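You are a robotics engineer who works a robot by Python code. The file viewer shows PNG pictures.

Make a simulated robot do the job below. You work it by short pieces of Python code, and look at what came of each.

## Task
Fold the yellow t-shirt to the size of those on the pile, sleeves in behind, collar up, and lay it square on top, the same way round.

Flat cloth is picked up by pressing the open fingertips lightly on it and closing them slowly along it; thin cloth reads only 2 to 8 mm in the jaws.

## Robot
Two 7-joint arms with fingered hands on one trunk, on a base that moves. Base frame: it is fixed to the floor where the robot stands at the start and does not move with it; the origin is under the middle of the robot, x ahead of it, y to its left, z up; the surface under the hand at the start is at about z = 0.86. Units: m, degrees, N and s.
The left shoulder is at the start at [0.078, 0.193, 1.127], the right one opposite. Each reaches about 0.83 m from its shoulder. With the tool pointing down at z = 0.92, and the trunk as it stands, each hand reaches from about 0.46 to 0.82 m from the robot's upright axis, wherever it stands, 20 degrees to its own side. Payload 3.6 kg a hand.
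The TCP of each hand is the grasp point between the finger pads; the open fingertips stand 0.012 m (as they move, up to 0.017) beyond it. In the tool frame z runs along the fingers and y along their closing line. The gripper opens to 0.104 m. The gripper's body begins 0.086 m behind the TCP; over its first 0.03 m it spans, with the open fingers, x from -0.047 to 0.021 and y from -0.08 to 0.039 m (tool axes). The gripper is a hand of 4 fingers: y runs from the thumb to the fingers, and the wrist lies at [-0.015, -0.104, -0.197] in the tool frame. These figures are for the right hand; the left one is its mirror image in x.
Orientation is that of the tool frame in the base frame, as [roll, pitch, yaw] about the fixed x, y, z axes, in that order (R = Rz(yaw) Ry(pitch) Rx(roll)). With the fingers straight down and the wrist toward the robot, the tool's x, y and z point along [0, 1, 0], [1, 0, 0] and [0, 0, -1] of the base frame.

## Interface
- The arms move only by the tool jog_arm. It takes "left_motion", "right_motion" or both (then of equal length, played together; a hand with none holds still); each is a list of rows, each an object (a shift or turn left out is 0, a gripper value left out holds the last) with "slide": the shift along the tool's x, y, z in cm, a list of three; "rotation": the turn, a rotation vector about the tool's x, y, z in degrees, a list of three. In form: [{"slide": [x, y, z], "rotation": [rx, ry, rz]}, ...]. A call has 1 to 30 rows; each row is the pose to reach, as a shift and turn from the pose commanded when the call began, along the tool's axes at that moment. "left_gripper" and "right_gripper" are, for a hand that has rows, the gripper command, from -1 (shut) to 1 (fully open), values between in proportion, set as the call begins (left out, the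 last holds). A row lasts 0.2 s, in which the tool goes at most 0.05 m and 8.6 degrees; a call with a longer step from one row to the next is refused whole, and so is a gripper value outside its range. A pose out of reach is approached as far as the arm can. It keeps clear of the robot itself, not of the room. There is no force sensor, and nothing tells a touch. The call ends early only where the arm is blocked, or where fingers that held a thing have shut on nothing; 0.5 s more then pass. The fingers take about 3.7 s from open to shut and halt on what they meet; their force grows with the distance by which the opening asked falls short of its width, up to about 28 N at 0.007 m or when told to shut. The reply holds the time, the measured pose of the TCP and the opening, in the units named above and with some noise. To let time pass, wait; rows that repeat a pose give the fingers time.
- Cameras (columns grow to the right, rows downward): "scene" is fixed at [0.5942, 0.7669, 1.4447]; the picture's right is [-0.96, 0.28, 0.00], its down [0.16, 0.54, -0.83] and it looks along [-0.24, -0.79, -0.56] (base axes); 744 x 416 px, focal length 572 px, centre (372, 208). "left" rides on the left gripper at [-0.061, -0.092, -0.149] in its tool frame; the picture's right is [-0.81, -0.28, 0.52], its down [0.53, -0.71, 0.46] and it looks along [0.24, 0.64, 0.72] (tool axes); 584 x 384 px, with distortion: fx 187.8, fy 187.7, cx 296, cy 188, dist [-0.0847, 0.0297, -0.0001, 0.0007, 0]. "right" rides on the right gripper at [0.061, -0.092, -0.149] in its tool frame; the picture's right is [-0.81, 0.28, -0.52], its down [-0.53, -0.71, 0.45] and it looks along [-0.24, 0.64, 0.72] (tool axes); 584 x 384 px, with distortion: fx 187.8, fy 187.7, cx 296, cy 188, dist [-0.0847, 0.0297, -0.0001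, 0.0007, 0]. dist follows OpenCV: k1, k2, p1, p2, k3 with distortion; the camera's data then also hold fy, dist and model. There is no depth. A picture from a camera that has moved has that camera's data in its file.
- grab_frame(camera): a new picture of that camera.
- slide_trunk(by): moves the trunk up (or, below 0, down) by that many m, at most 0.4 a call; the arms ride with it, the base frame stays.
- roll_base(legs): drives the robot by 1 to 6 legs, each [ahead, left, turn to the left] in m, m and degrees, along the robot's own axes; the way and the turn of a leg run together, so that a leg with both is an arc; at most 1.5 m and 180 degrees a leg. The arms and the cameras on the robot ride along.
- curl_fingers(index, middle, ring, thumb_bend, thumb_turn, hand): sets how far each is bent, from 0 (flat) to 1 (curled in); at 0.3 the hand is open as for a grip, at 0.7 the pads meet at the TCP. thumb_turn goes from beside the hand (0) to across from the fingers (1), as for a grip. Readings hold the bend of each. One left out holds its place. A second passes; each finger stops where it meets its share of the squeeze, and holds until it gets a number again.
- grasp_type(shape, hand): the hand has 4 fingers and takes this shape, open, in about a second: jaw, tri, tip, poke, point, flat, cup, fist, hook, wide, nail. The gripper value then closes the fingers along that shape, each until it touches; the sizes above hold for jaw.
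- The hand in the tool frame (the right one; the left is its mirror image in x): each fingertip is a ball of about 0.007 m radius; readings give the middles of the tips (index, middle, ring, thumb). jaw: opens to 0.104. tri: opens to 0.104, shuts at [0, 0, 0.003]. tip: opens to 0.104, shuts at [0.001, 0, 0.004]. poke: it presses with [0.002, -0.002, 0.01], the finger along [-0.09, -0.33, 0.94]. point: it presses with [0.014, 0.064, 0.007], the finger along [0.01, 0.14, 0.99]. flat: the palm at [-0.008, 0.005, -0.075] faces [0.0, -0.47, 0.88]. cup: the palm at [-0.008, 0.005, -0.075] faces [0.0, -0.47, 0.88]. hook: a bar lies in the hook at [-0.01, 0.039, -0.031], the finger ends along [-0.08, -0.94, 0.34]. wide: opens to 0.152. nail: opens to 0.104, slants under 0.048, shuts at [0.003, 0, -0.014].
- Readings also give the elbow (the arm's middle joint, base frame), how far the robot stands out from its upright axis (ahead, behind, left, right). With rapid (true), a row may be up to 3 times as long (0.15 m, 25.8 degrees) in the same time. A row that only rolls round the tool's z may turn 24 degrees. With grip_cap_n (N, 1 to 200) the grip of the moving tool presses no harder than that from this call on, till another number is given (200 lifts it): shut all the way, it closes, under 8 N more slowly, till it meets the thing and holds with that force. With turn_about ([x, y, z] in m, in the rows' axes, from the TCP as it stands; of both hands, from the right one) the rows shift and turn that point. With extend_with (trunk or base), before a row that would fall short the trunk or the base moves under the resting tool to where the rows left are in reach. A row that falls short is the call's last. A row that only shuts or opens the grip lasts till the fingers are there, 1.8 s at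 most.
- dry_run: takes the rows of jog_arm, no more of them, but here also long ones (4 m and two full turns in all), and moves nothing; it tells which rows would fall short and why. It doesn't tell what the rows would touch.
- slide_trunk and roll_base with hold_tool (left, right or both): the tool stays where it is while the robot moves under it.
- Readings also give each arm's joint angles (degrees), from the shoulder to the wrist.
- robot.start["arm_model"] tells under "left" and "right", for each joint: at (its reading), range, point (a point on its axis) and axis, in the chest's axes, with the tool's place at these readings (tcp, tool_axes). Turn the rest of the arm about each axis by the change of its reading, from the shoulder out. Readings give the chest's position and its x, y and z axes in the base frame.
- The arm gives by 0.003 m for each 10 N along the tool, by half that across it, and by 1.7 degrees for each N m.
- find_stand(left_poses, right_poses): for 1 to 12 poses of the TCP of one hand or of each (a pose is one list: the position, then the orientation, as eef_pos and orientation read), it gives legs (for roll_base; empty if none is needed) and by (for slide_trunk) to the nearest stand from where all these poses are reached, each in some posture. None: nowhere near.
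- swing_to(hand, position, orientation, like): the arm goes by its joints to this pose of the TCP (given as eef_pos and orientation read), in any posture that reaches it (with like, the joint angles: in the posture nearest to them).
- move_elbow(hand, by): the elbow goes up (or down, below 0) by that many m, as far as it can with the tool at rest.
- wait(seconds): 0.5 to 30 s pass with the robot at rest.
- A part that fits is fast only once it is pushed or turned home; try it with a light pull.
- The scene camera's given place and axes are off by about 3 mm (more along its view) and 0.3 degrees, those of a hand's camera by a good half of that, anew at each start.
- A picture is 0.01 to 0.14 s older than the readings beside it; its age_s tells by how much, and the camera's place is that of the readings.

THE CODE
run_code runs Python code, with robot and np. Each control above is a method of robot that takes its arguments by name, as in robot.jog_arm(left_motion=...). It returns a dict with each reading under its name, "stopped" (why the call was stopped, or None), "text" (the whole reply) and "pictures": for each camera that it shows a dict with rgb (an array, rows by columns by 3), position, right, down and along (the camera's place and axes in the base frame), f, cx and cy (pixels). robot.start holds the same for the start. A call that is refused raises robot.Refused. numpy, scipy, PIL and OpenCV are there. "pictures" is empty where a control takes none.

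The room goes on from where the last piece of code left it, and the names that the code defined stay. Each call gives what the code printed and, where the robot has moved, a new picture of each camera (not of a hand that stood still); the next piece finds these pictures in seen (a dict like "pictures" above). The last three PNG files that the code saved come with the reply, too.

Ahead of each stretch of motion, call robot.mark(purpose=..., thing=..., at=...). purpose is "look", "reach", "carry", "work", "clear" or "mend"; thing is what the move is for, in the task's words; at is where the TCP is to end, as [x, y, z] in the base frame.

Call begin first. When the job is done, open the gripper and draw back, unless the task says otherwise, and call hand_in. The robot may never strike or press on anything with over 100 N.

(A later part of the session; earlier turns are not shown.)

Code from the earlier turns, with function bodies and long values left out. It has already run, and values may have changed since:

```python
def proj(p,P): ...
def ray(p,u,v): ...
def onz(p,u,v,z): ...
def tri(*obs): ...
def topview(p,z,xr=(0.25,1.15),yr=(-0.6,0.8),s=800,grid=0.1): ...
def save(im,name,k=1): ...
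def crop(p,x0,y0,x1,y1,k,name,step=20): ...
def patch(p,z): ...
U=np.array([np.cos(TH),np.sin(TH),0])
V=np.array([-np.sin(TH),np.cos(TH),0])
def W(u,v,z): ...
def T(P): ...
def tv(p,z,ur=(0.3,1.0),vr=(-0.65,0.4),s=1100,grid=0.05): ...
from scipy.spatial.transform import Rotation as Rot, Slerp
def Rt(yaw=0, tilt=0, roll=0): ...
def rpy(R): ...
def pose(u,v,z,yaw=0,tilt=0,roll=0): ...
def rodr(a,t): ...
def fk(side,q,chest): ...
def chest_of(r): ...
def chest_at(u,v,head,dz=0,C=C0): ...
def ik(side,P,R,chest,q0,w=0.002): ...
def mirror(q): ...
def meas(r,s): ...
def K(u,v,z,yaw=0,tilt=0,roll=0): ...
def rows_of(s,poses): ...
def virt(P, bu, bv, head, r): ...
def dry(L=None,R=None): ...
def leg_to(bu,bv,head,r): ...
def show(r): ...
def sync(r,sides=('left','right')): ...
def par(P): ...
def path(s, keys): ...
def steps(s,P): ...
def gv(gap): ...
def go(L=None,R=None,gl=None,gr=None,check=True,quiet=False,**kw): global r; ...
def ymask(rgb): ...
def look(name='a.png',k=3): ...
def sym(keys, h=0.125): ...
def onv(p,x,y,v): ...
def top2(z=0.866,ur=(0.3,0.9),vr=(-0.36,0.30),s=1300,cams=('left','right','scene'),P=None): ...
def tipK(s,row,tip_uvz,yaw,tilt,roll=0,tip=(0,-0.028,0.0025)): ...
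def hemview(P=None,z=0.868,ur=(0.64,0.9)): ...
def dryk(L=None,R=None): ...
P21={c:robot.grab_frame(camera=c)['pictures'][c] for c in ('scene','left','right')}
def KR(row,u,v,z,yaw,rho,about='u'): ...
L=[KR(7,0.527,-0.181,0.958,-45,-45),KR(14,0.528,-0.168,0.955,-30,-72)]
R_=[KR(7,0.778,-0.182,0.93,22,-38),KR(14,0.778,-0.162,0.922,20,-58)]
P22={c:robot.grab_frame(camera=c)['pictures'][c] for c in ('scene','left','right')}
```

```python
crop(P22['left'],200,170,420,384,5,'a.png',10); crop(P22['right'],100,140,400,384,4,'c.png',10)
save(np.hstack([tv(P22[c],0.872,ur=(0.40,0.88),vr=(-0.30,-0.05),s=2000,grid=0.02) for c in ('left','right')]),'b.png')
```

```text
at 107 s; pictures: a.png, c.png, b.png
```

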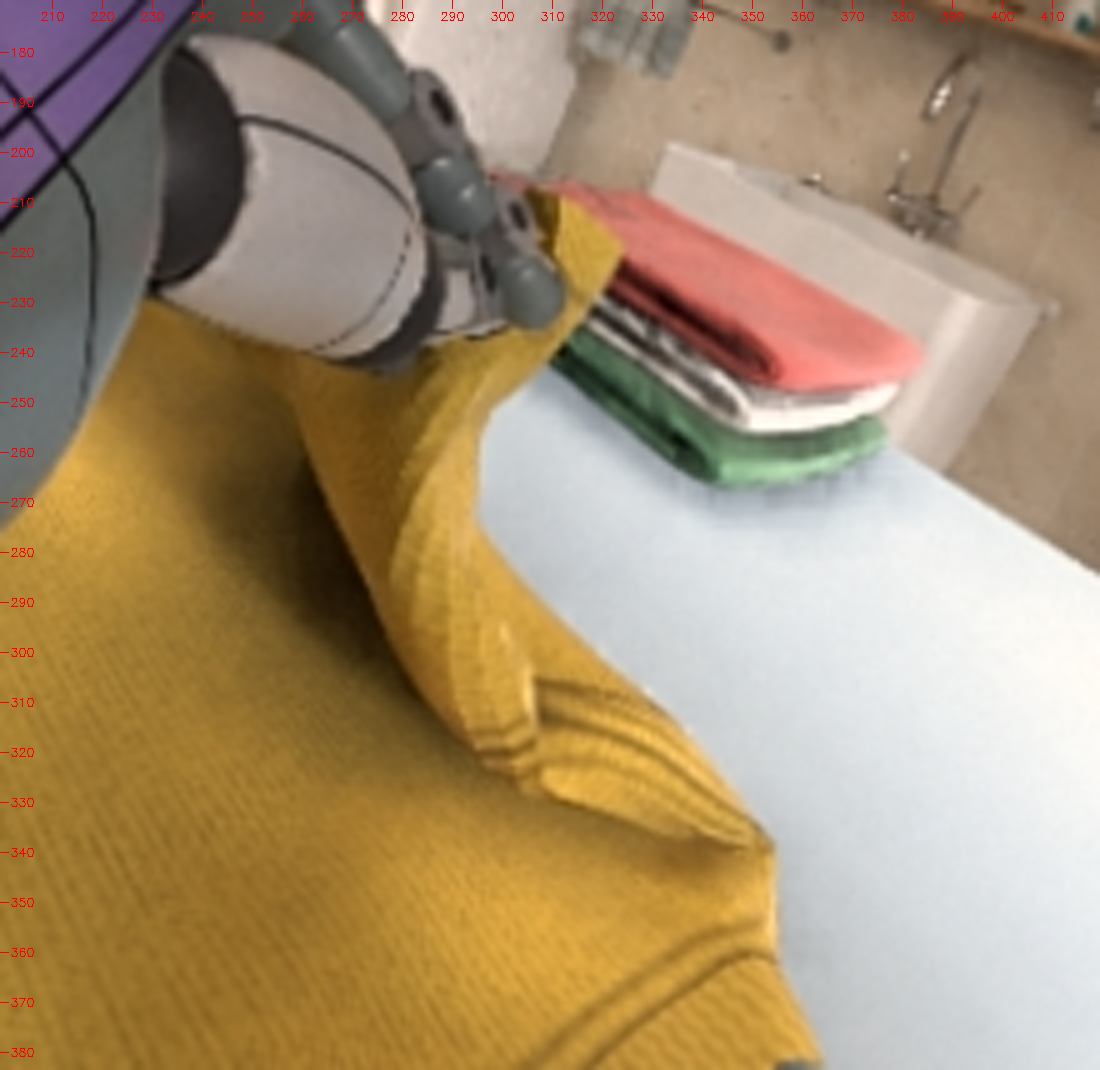

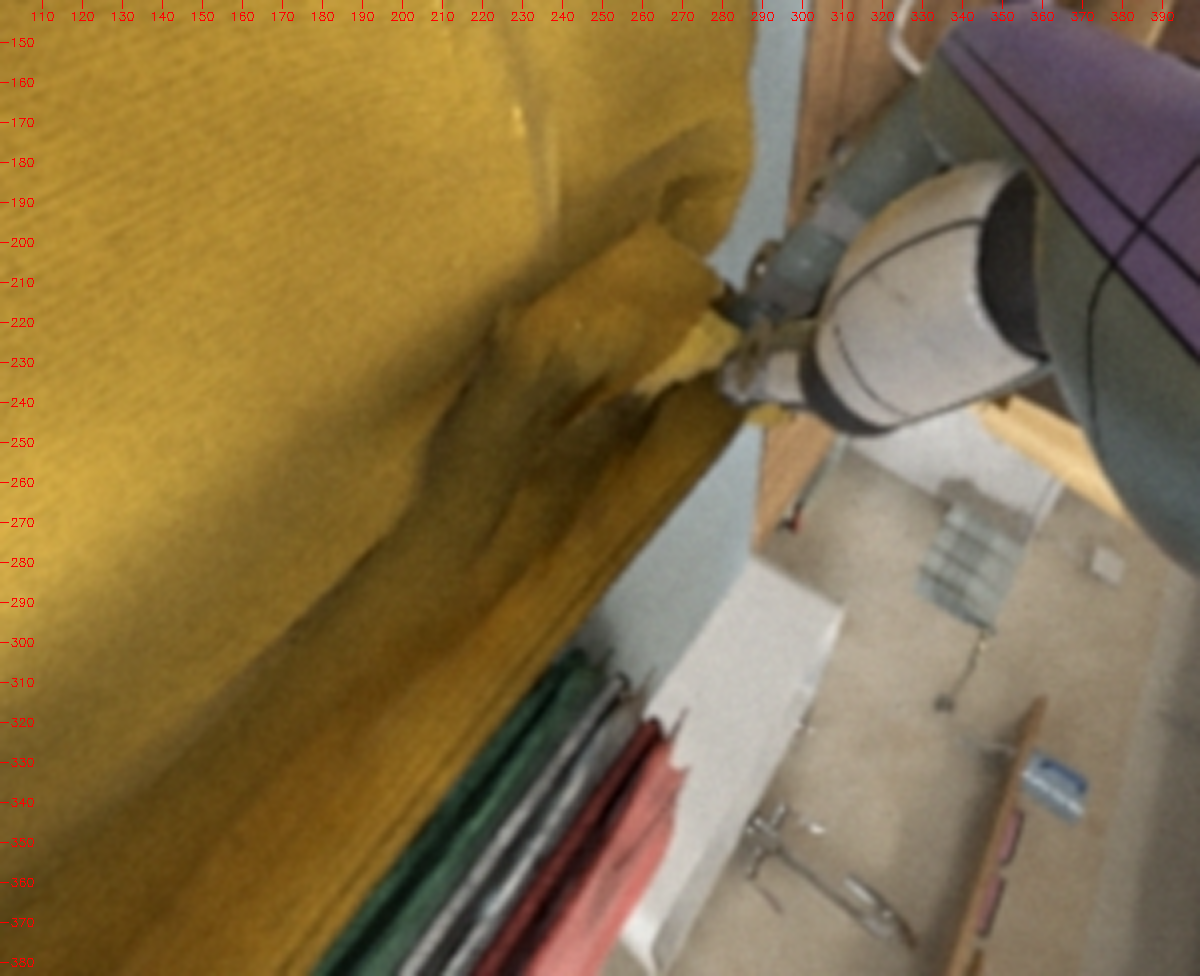

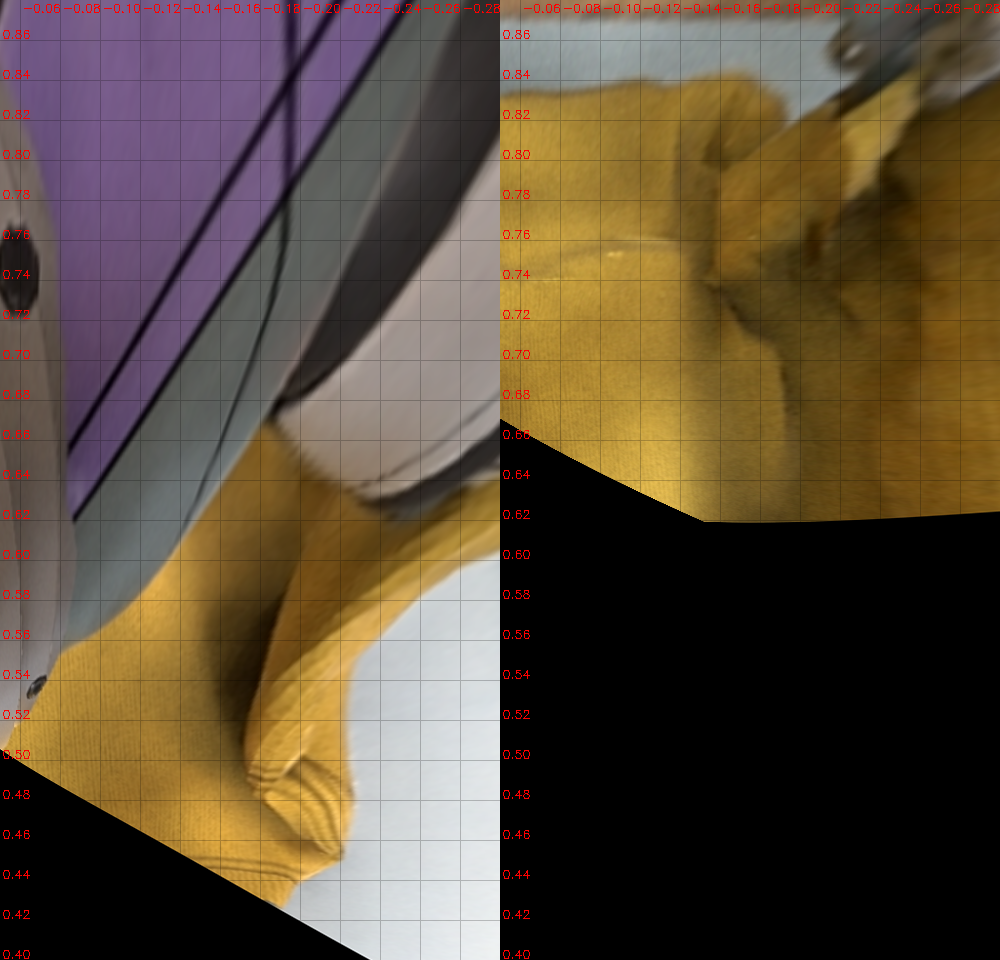

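```python
L=[KR(5,0.526,-0.14,0.93,-30,-66),KR(10,0.524,-0.116,0.906,-30,-56)]
R_=[KR(5,0.778,-0.147,0.908,20,-56),KR(10,0.778,-0.138,0.893,20,-50)]
go(L,R_)
P23={c:robot.grab_frame(camera=c)['pictures'][c] for c in ('scene','left','right')}
crop(P23['left'],200,170,460,384,5,'a.png',10)
save(np.hstack([tv(P23[c],0.872,ur=(0.40,0.88),vr=(-0.30,-0.05),s=2000,grid=0.02) for c in ('left','right','scene')]),'b.png')
```

```text
t 109.5 stopped None
left uvz [0.5245, -0.1164, 0.9063] yaw/tilt/roll [-17.9  24.6 -52.3] err mm [ 0.5 -0.4  0.3] gap 0.0 q [38.5, 38.3, -60.6, 109.4, 27.8, -6.3, 54.5] elbow [0.28  0.319 1.01 ]
    tips [[0.516, -0.1166, 0.9067], [0.537, -0.125, 0.9041], [0.5376, -0.103, 0.8871], [0.5279, -0.1147, 0.901]]
right uvz [0.7775, -0.1383, 0.893] yaw/tilt/roll [ 13.2 -15.2 -48.4] err mm [-0.5 -0.3  0. ] gap 0.0 q [86.3, -3.3, -84.1, 40.0, 20.2, -77.4, 20.0] elbow [ 0.466 -0.194  1.132]
    tips [[0.78, -0.1371, 0.8839], [0.7832, -0.1466, 0.8957], [0.7867, -0.1549, 0.9128], [0.7708, -0.1422, 0.8918]]
base [ 0.132 -0.046  0.   ] 0.5 chest [ 0.161 -0.047  1.258] [-0.477, 0.059]
at 109 s; pictures: scene, right, left, a.png, b.png
```

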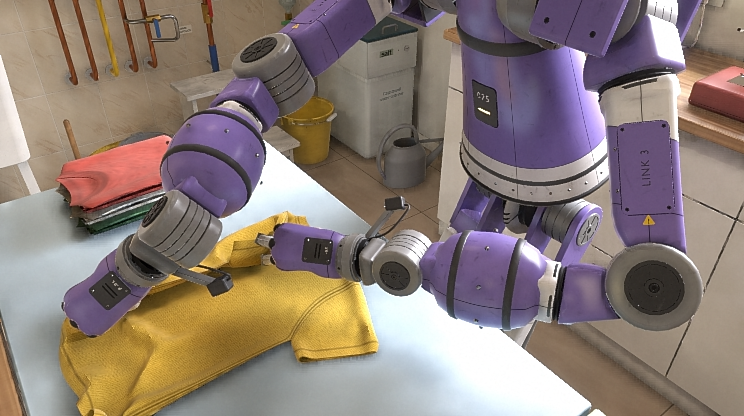

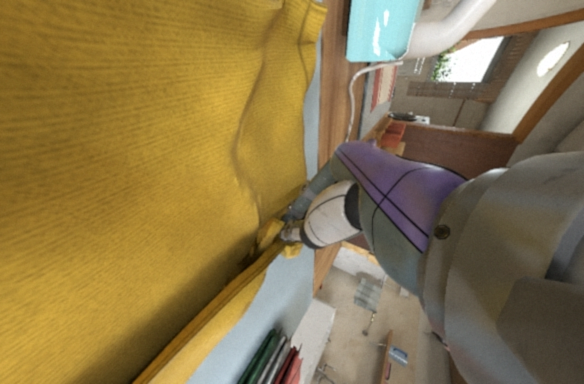

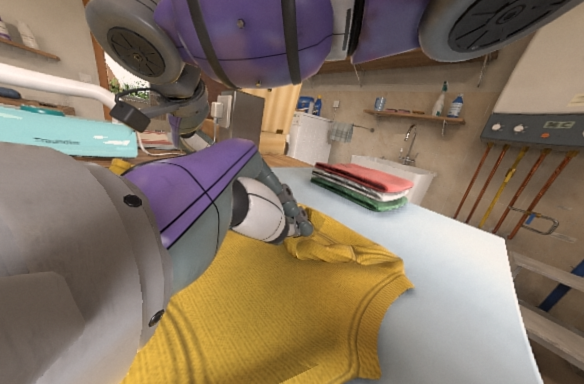

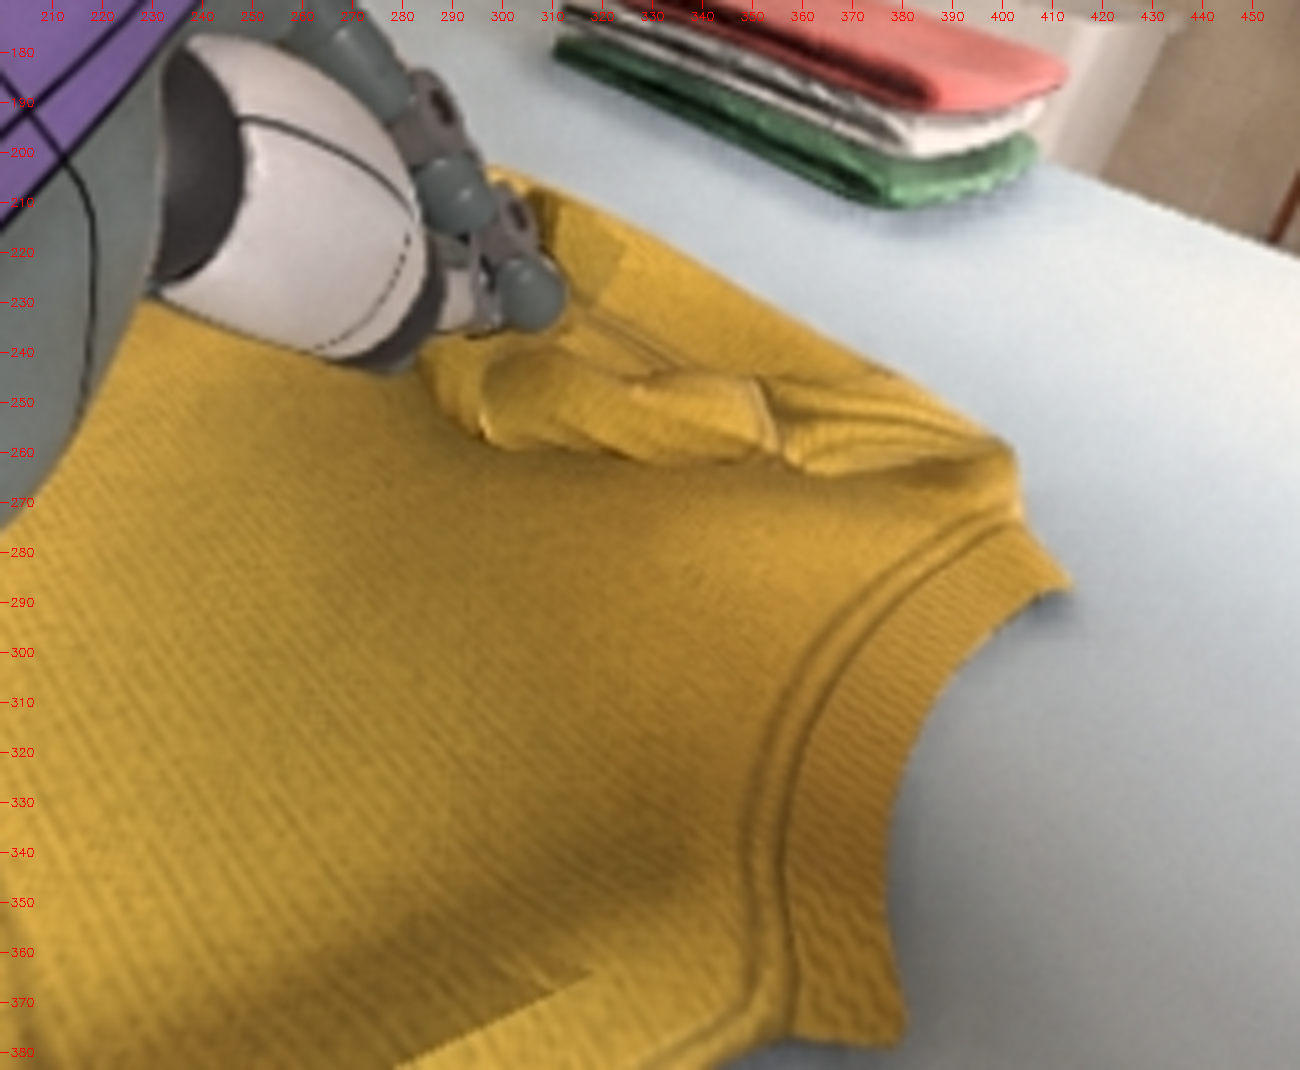

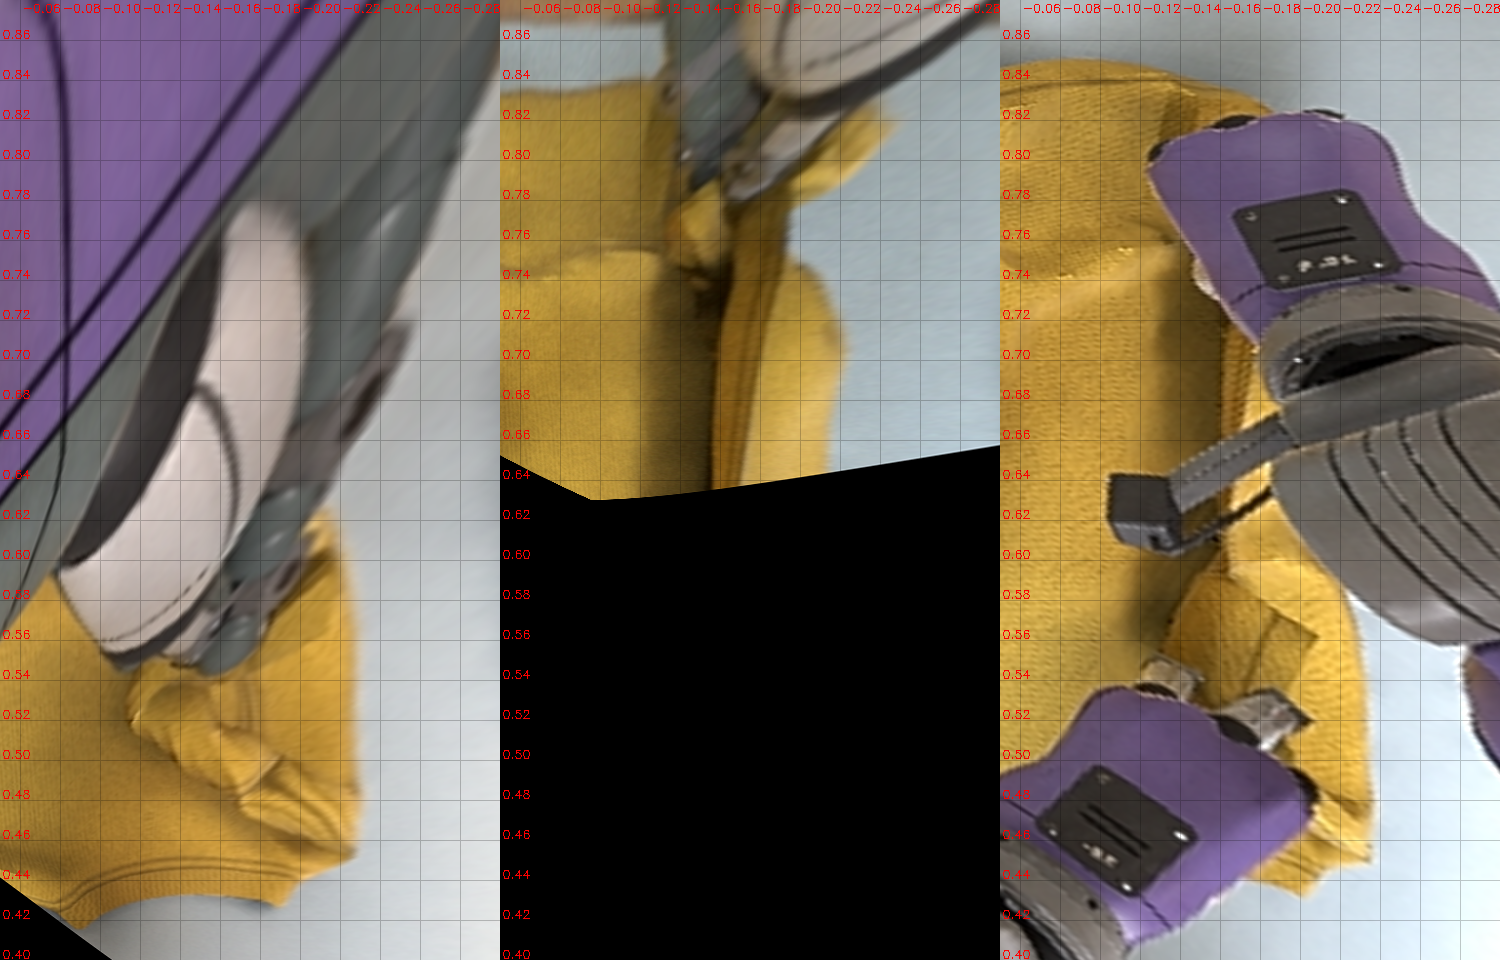

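```python
go([KR(4,0.526,-0.098,0.902,-30,-56)],[KR(4,0.778,-0.134,0.889,20,-48)],quiet=True)
robot.mark(purpose="clear",thing="right side of the yellow t-shirt",at=[float(x) for x in W(0.56,0.06,1.03)])
L=[KR(4,0.526,-0.094,0.904,-30,-56),KR(9,0.53,-0.05,0.945,-32,-45),(17,0.57,0.07,1.03,-40,5,-5)]
R_=[KR(4,0.778,-0.131,0.891,20,-48),KR(9,0.775,-0.115,0.935,20,-35),(17,0.72,-0.17,1.03,30,0,0)]
print(steps('left',path('left',L)),steps('right',path('right',R_)))
go(L,R_,0.026,0.028)
P24=top2(z=0.872,ur=(0.38,0.9),vr=(-0.30,0.2))
```

```text
(np.float64(0.026), 6.6) (np.float64(0.021), 6.1)
t 115.3 stopped None
left uvz [0.5697, 0.0698, 1.0303] yaw/tilt/roll [-39.9   5.1  -5.3] err mm [-0.3 -0.2  0.3] gap 0.0285 q [88.5, 63.8, -73.6, 126.9, 68.2, -52.9, 27.5] elbow [0.336 0.413 1.202]
    tips [[0.5807, 0.0515, 1.0283], [0.592, 0.0655, 1.027], [0.6032, 0.0785, 1.0291], [0.5531, 0.0824, 1.0245]]
right uvz [0.7202, -0.1701, 1.0307] yaw/tilt/roll [29.8  0.2  0.1] err mm [ 0.2 -0.1  0.7] gap 0.0258 q [83.1, 37.8, -55.6, 92.3, 59.9, -71.3, 15.3] elbow [ 0.421 -0.412  1.152]
    tips [[0.736, -0.1548, 1.0265], [0.7446, -0.169, 1.0269], [0.7523, -0.1833, 1.0308], [0.7007, -0.1812, 1.0278]]
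base [ 0.132 -0.046  0.   ] 0.5 chest [ 0.161 -0.047  1.259] [-0.477, 0.059]
at 115 s; pictures: scene, right, left, t_left.png, t_right.png, t_scene.png
```

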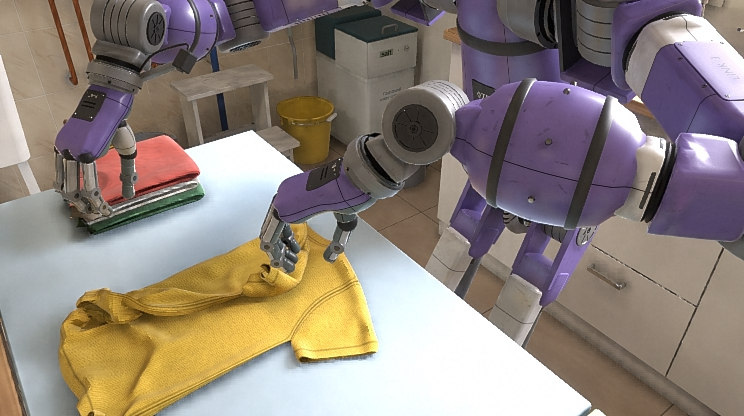

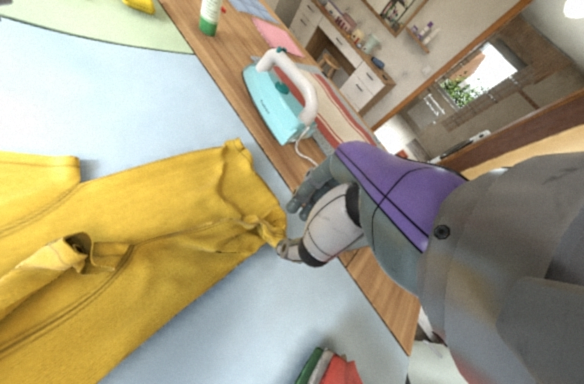

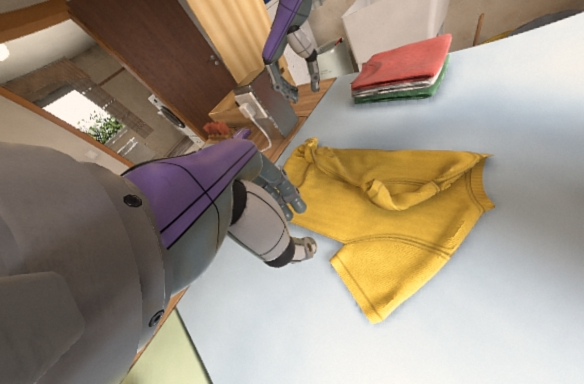

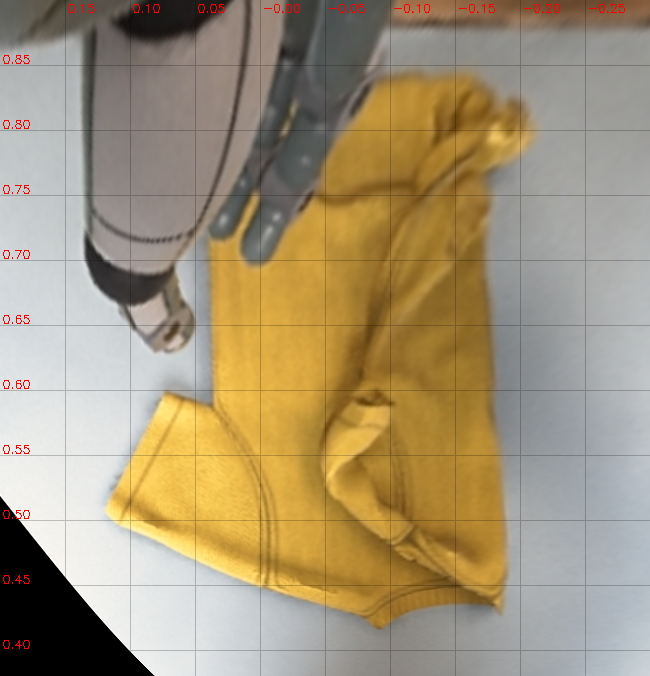

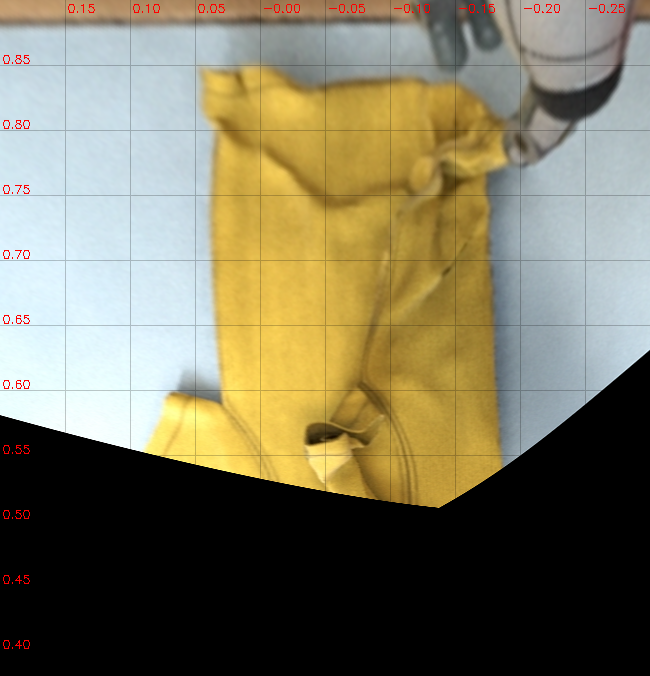

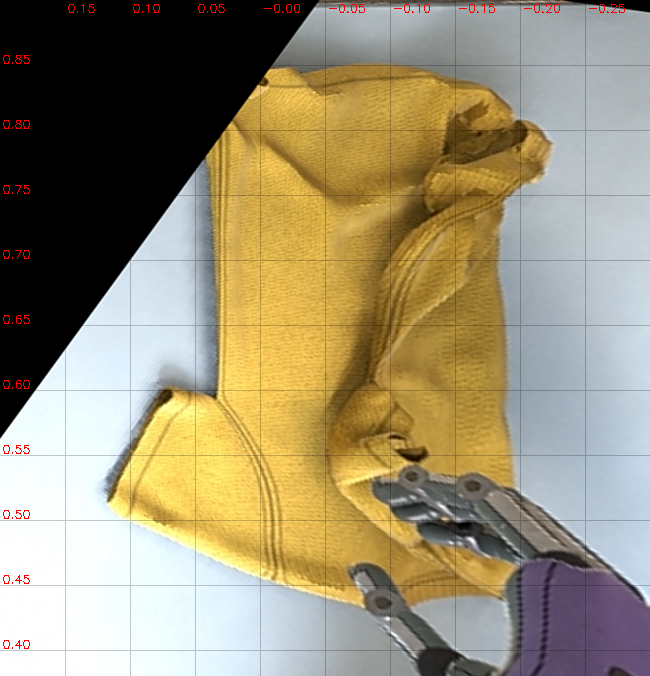

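```python
crop(P24['right'],0,120,330,384,4,'a.png',10); crop(P24['left'],270,120,510,330,5,'c.png',10); crop(P24['scene'],40,200,360,400,4,'b.png')
```

```text
at 115 s; pictures: a.png, c.png, b.png
```

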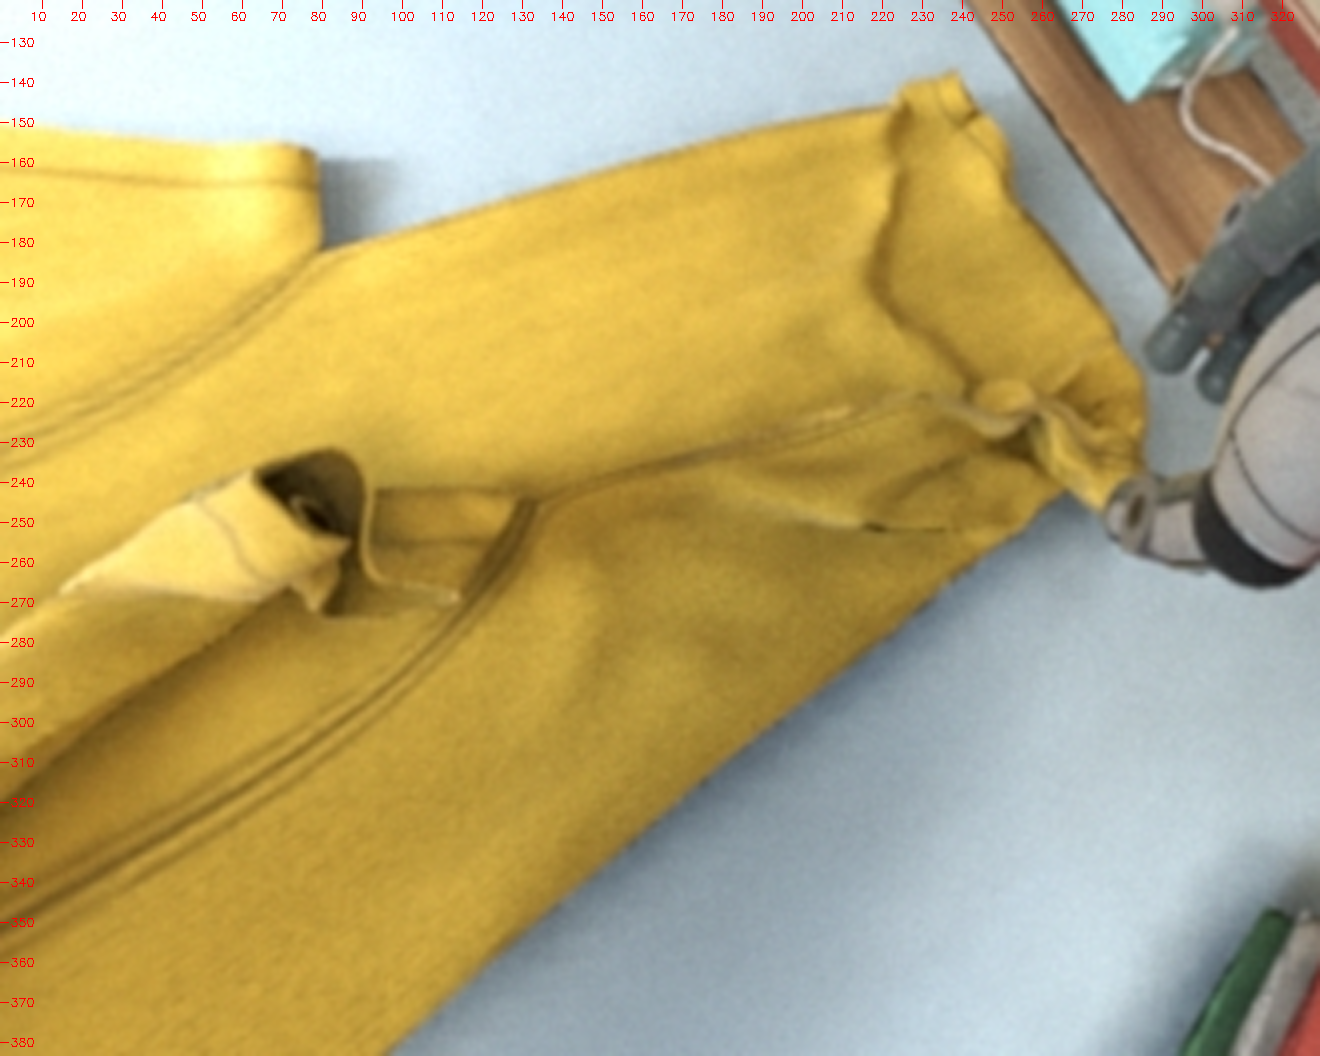

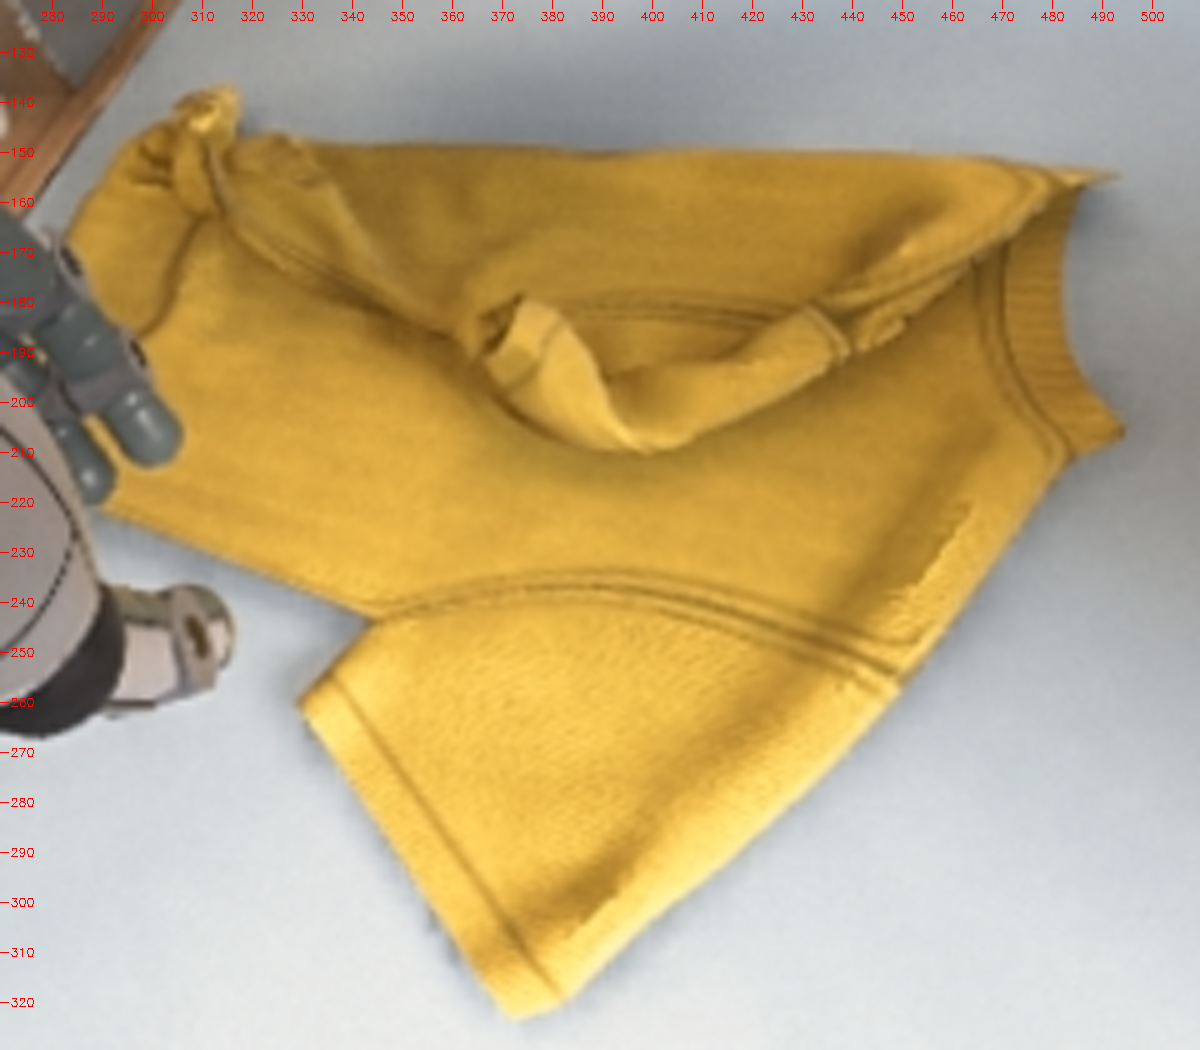

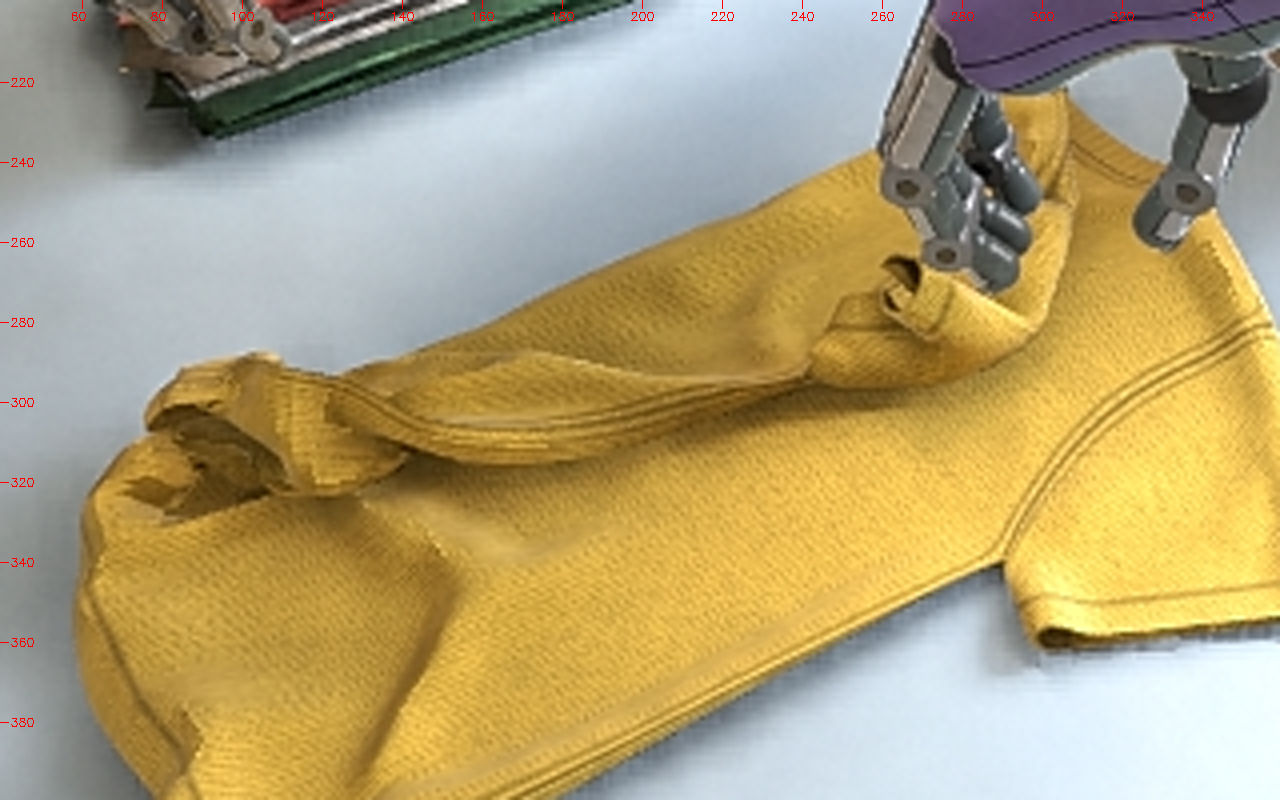

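```python
robot.mark(purpose="mend",thing="right fold of the yellow t-shirt, which lies too far in",at=[float(x) for x in W(0.57,-0.195,0.874)])
L=[(8,0.615,0.025,0.94,-50,0),(14,0.62,0.012,0.885,-50,-1),(17,0.62,0.012,0.872,-50,-1)]
R_=[(8,0.60,-0.135,0.96,8,0),(14,0.572,-0.127,0.895,3,-1),(17,0.572,-0.127,0.874,3,-1)]
go(L,R_,None,0.10)
go(None,[(6,0.572,-0.157,0.874,3,-1)])
P25={c:robot.grab_frame(camera=c)['pictures'][c] for c in ('scene','left','right')}
save(np.hstack([tv(P25[c],0.870,ur=(0.40,0.88),vr=(-0.28,0.08),s=1400,grid=0.02) for c in ('left','right','scene')]),'a.png')
```

```text
t 119.2 stopped None
left uvz [0.6197, 0.0118, 0.8728] yaw/tilt/roll [-49.9  -0.7   0.2] err mm [-0.3 -0.2  0.8] gap 0.0252 q [79.7, 41.7, -84.0, 100.8, 56.9, -45.2, 14.4] elbow [0.402 0.331 1.13 ]
    tips [[0.6262, -0.0052, 0.8693], [0.6398, 0.0047, 0.8697], [0.6515, 0.0177, 0.8728], [0.6099, 0.0222, 0.8726]]
right uvz [0.5719, -0.1271, 0.8754] yaw/tilt/roll [ 3.2 -0.6 -0.1] err mm [-0.1 -0.1  1.4] gap 0.0957 q [59.3, 38.4, -68.4, 119.4, 17.5, -82.6, 68.0] elbow [ 0.356 -0.412  1.059]
    tips [[0.6292, -0.1177, 0.8717], [0.6287, -0.135, 0.8702], [0.6304, -0.1512, 0.8742], [0.5137, -0.1304, 0.8742]]
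base [ 0.132 -0.046  0.   ] 0.5 chest [ 0.161 -0.047  1.258] [-0.477, 0.059]
t 121.0 stopped None
left uvz [0.6193, 0.0117, 0.8733] yaw/tilt/roll [-49.9  -1.    0. ] err mm [-0.7 -0.3  1.3] gap 0.0186 q [79.9, 41.5, -84.0, 100.7, 57.4, -45.5, 14.2] elbow [0.402 0.331 1.13 ]
    tips [[0.6238, -0.0024, 0.8698], [0.6374, 0.0066, 0.8705], [0.6474, 0.0223, 0.8733], [0.6086, 0.0242, 0.872]]
right uvz [0.572, -0.1566, 0.875] yaw/tilt/roll [ 3.4 -0.6  0. ] err mm [0.  0.4 1. ] gap 0.0951 q [58.1, 43.7, -66.7, 120.9, 19.2, -78.8, 66.5] elbow [ 0.341 -0.437  1.069]
    tips [[0.6293, -0.147, 0.8713], [0.6288, -0.1644, 0.8698], [0.6306, -0.1805, 0.8738], [0.5138, -0.1602, 0.8738]]
base [ 0.132 -0.046  0.   ] 0.5 chest [ 0.161 -0.047  1.258] [-0.477, 0.059]
at 121 s; pictures: scene, right, left, a.png
```

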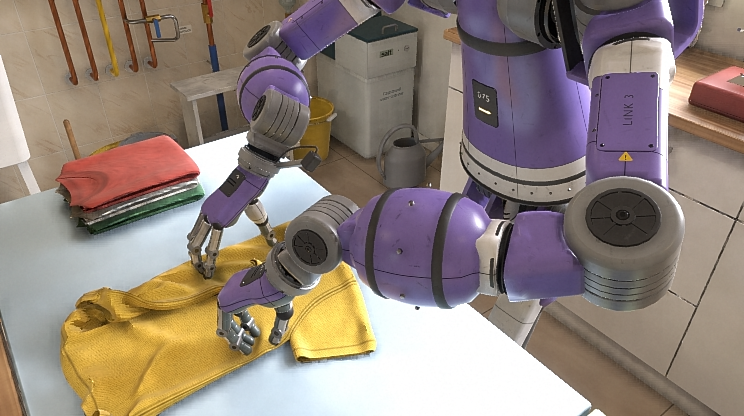

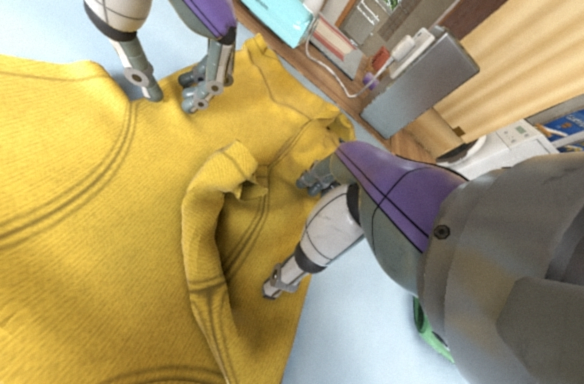

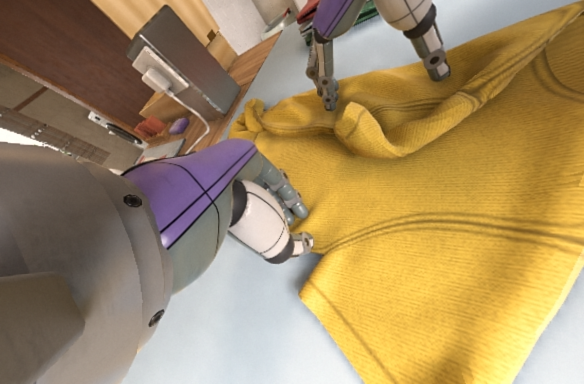

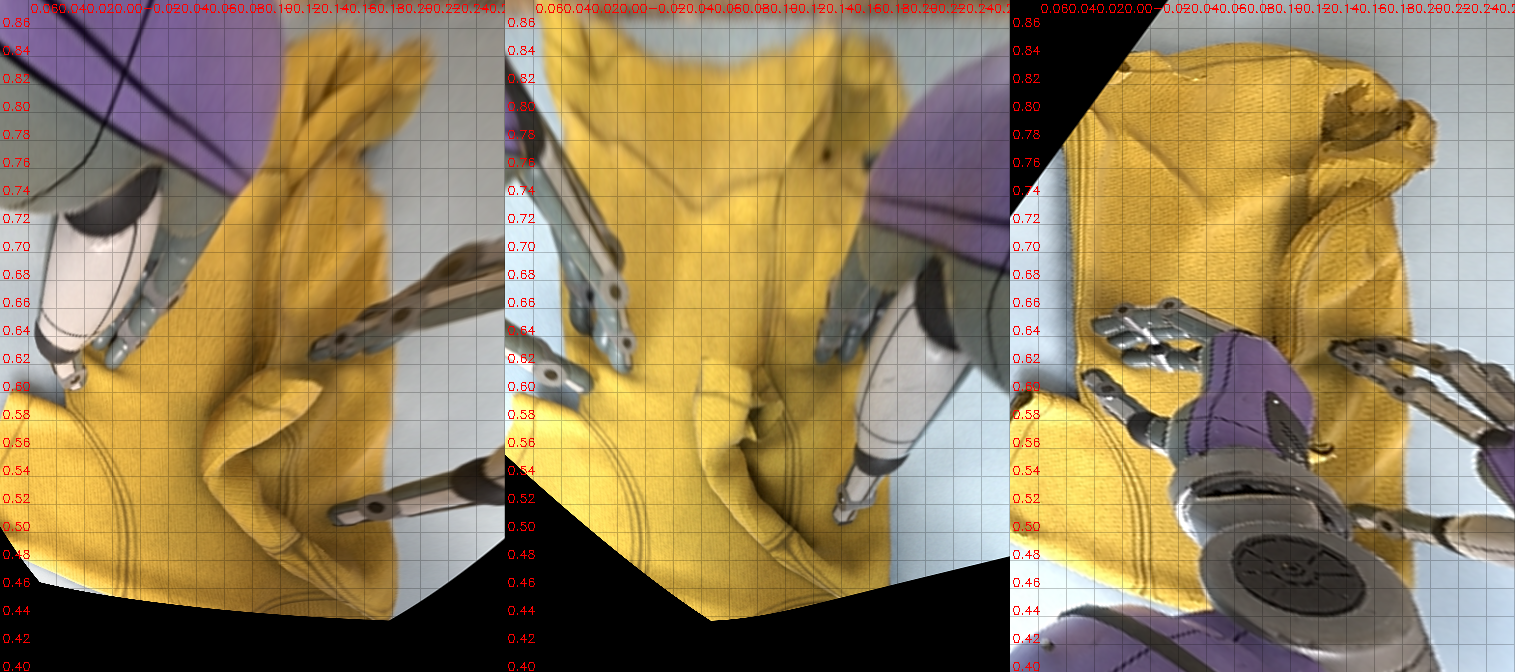

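```python
R_=[(2,0.572,-0.153,0.883,3,-1),(5,0.57,-0.142,0.883,-1,-2.5),(8,0.57,-0.142,0.8738,-1,-2.8),(17,0.57,-0.192,0.8738,7,-2.8)]
go(None,R_)
P26={c:robot.grab_frame(camera=c)['pictures'][c] for c in ('scene','left','right')}
def tri3(P,z=0.870,ur=(0.40,0.88),vr=(-0.28,0.08),s=1400,cams=('left','right','scene'),name='a.png',grid=0.04):
    save(np.hstack([tv(P[c],z,ur=ur,vr=vr,s=s,grid=grid) for c in cams]),name)
tri3(P26)
```

```text
t 124.8 stopped None
left uvz [0.6189, 0.0115, 0.8736] yaw/tilt/roll [-49.9  -0.9   0. ] err mm [-1.1 -0.5  1.6] gap 0.0186 q [79.9, 41.5, -84.0, 100.8, 57.4, -45.6, 14.2] elbow [0.402 0.331 1.13 ]
    tips [[0.6244, -0.0041, 0.8697], [0.637, 0.0063, 0.8709], [0.647, 0.022, 0.8736], [0.6082, 0.0239, 0.8723]]
right uvz [0.5703, -0.1896, 0.8767] yaw/tilt/roll [ 7.6 -2.3  0.1] err mm [0.3 2.4 2.9] gap 0.0963 q [58.6, 50.7, -65.4, 121.3, 25.9, -72.0, 60.3] elbow [ 0.327 -0.465  1.09 ]
    tips [[0.6266, -0.1759, 0.8713], [0.629, -0.1919, 0.8703], [0.6304, -0.2092, 0.8738], [0.5125, -0.1975, 0.8772]]
base [ 0.132 -0.046  0.   ] 0.5 chest [ 0.161 -0.047  1.258] [-0.477, 0.059]
at 125 s; pictures: scene, right, a.png
```

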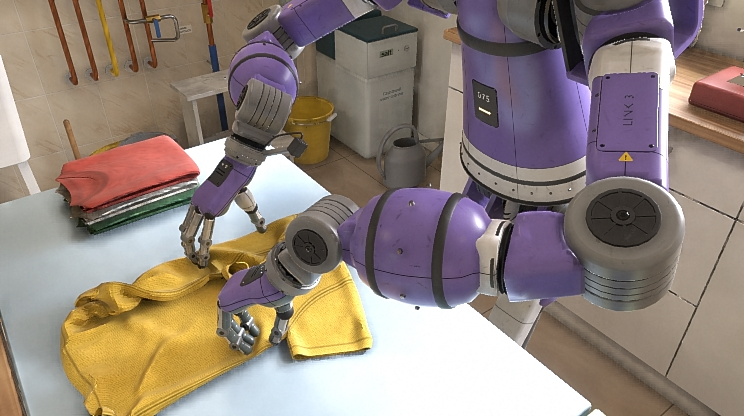

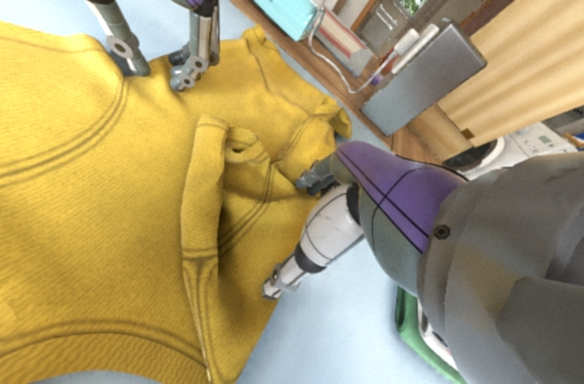

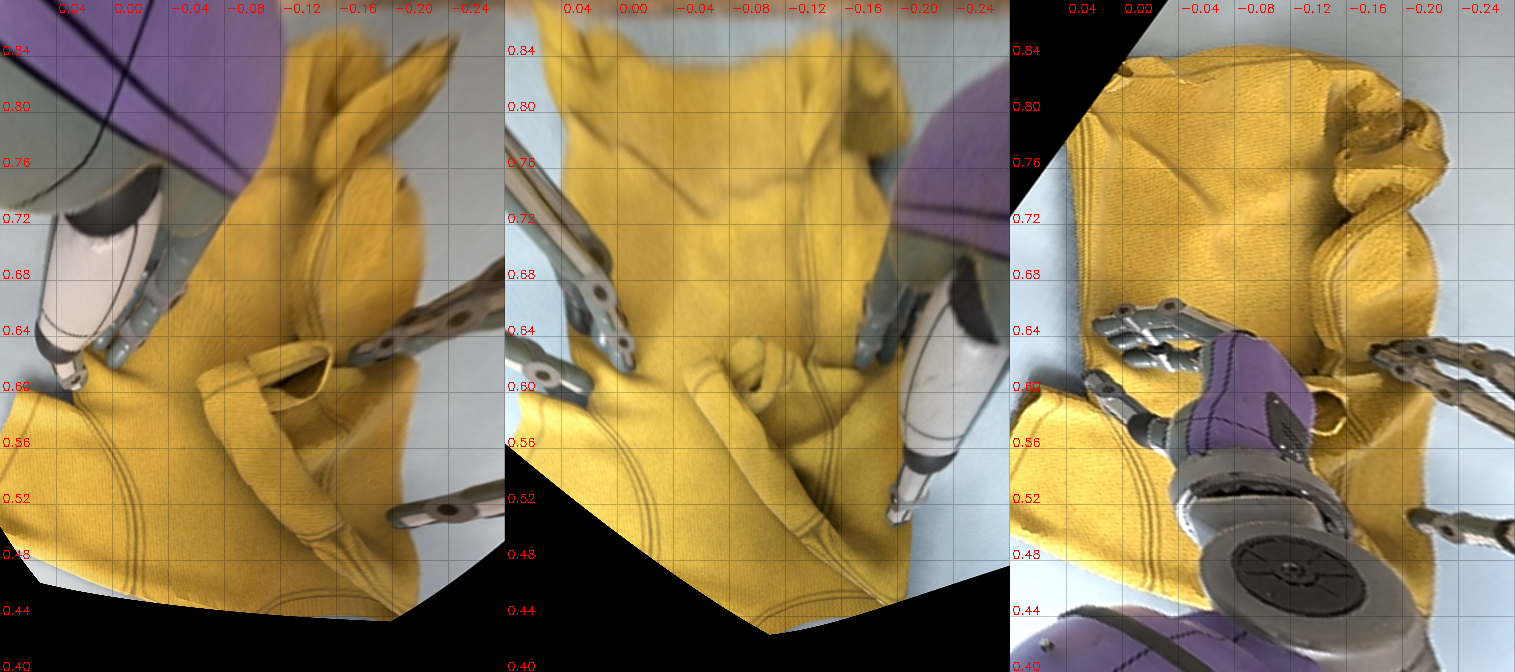

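```python
L=[(3,0.615,0.012,0.895,-50,0),(10,0.50,-0.025,0.90,-65,3),(15,0.482,-0.035,0.883,-68,0),(18,0.482,-0.035,0.8715,-68,0)]
R_=[(3,0.568,-0.195,0.90,12,-2),(10,0.525,-0.19,0.925,58,-5),(15,0.511,-0.181,0.893,80,-7),(18,0.51,-0.18,0.876,82,-7)]
print(steps('right',path('right',R_)))
go(L,R_,None,0.015)
P27={c:robot.grab_frame(camera=c)['pictures'][c] for c in ('scene','left','right')}
tri3(P27,ur=(0.38,0.70),vr=(-0.30,0.04),s=1500)
```

```text
(np.float64(0.012), 8.0)
t 128.7 stopped None
left uvz [0.482, -0.0358, 0.8735] yaw/tilt/roll [-68.    0.1   0.2] err mm [ 0.  -0.8  2. ] gap 0.0246 q [74.7, 44.5, -88.5, 122.7, 47.1, -48.3, 15.8] elbow [0.381 0.342 1.115]
    tips [[0.4846, -0.057, 0.8694], [0.5001, -0.0509, 0.8696], [0.5157, -0.0435, 0.8744], [0.4739, -0.0162, 0.8701]]
right uvz [0.5093, -0.18, 0.877] yaw/tilt/roll [81.8 -6.9  0.2] err mm [-0.7 -0.   1. ] gap 0.0147 q [69.4, 56.3, -73.5, 114.5, 78.5, -56.5, -30.7] elbow [ 0.334 -0.484  1.133]
    tips [[0.5058, -0.1658, 0.8714], [0.5219, -0.1689, 0.8711], [0.5376, -0.1688, 0.8756], [0.5074, -0.195, 0.8767]]
base [ 0.132 -0.046  0.   ] 0.5 chest [ 0.161 -0.047  1.259] [-0.477, 0.059]
at 129 s; pictures: scene, right, left, a.png
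```

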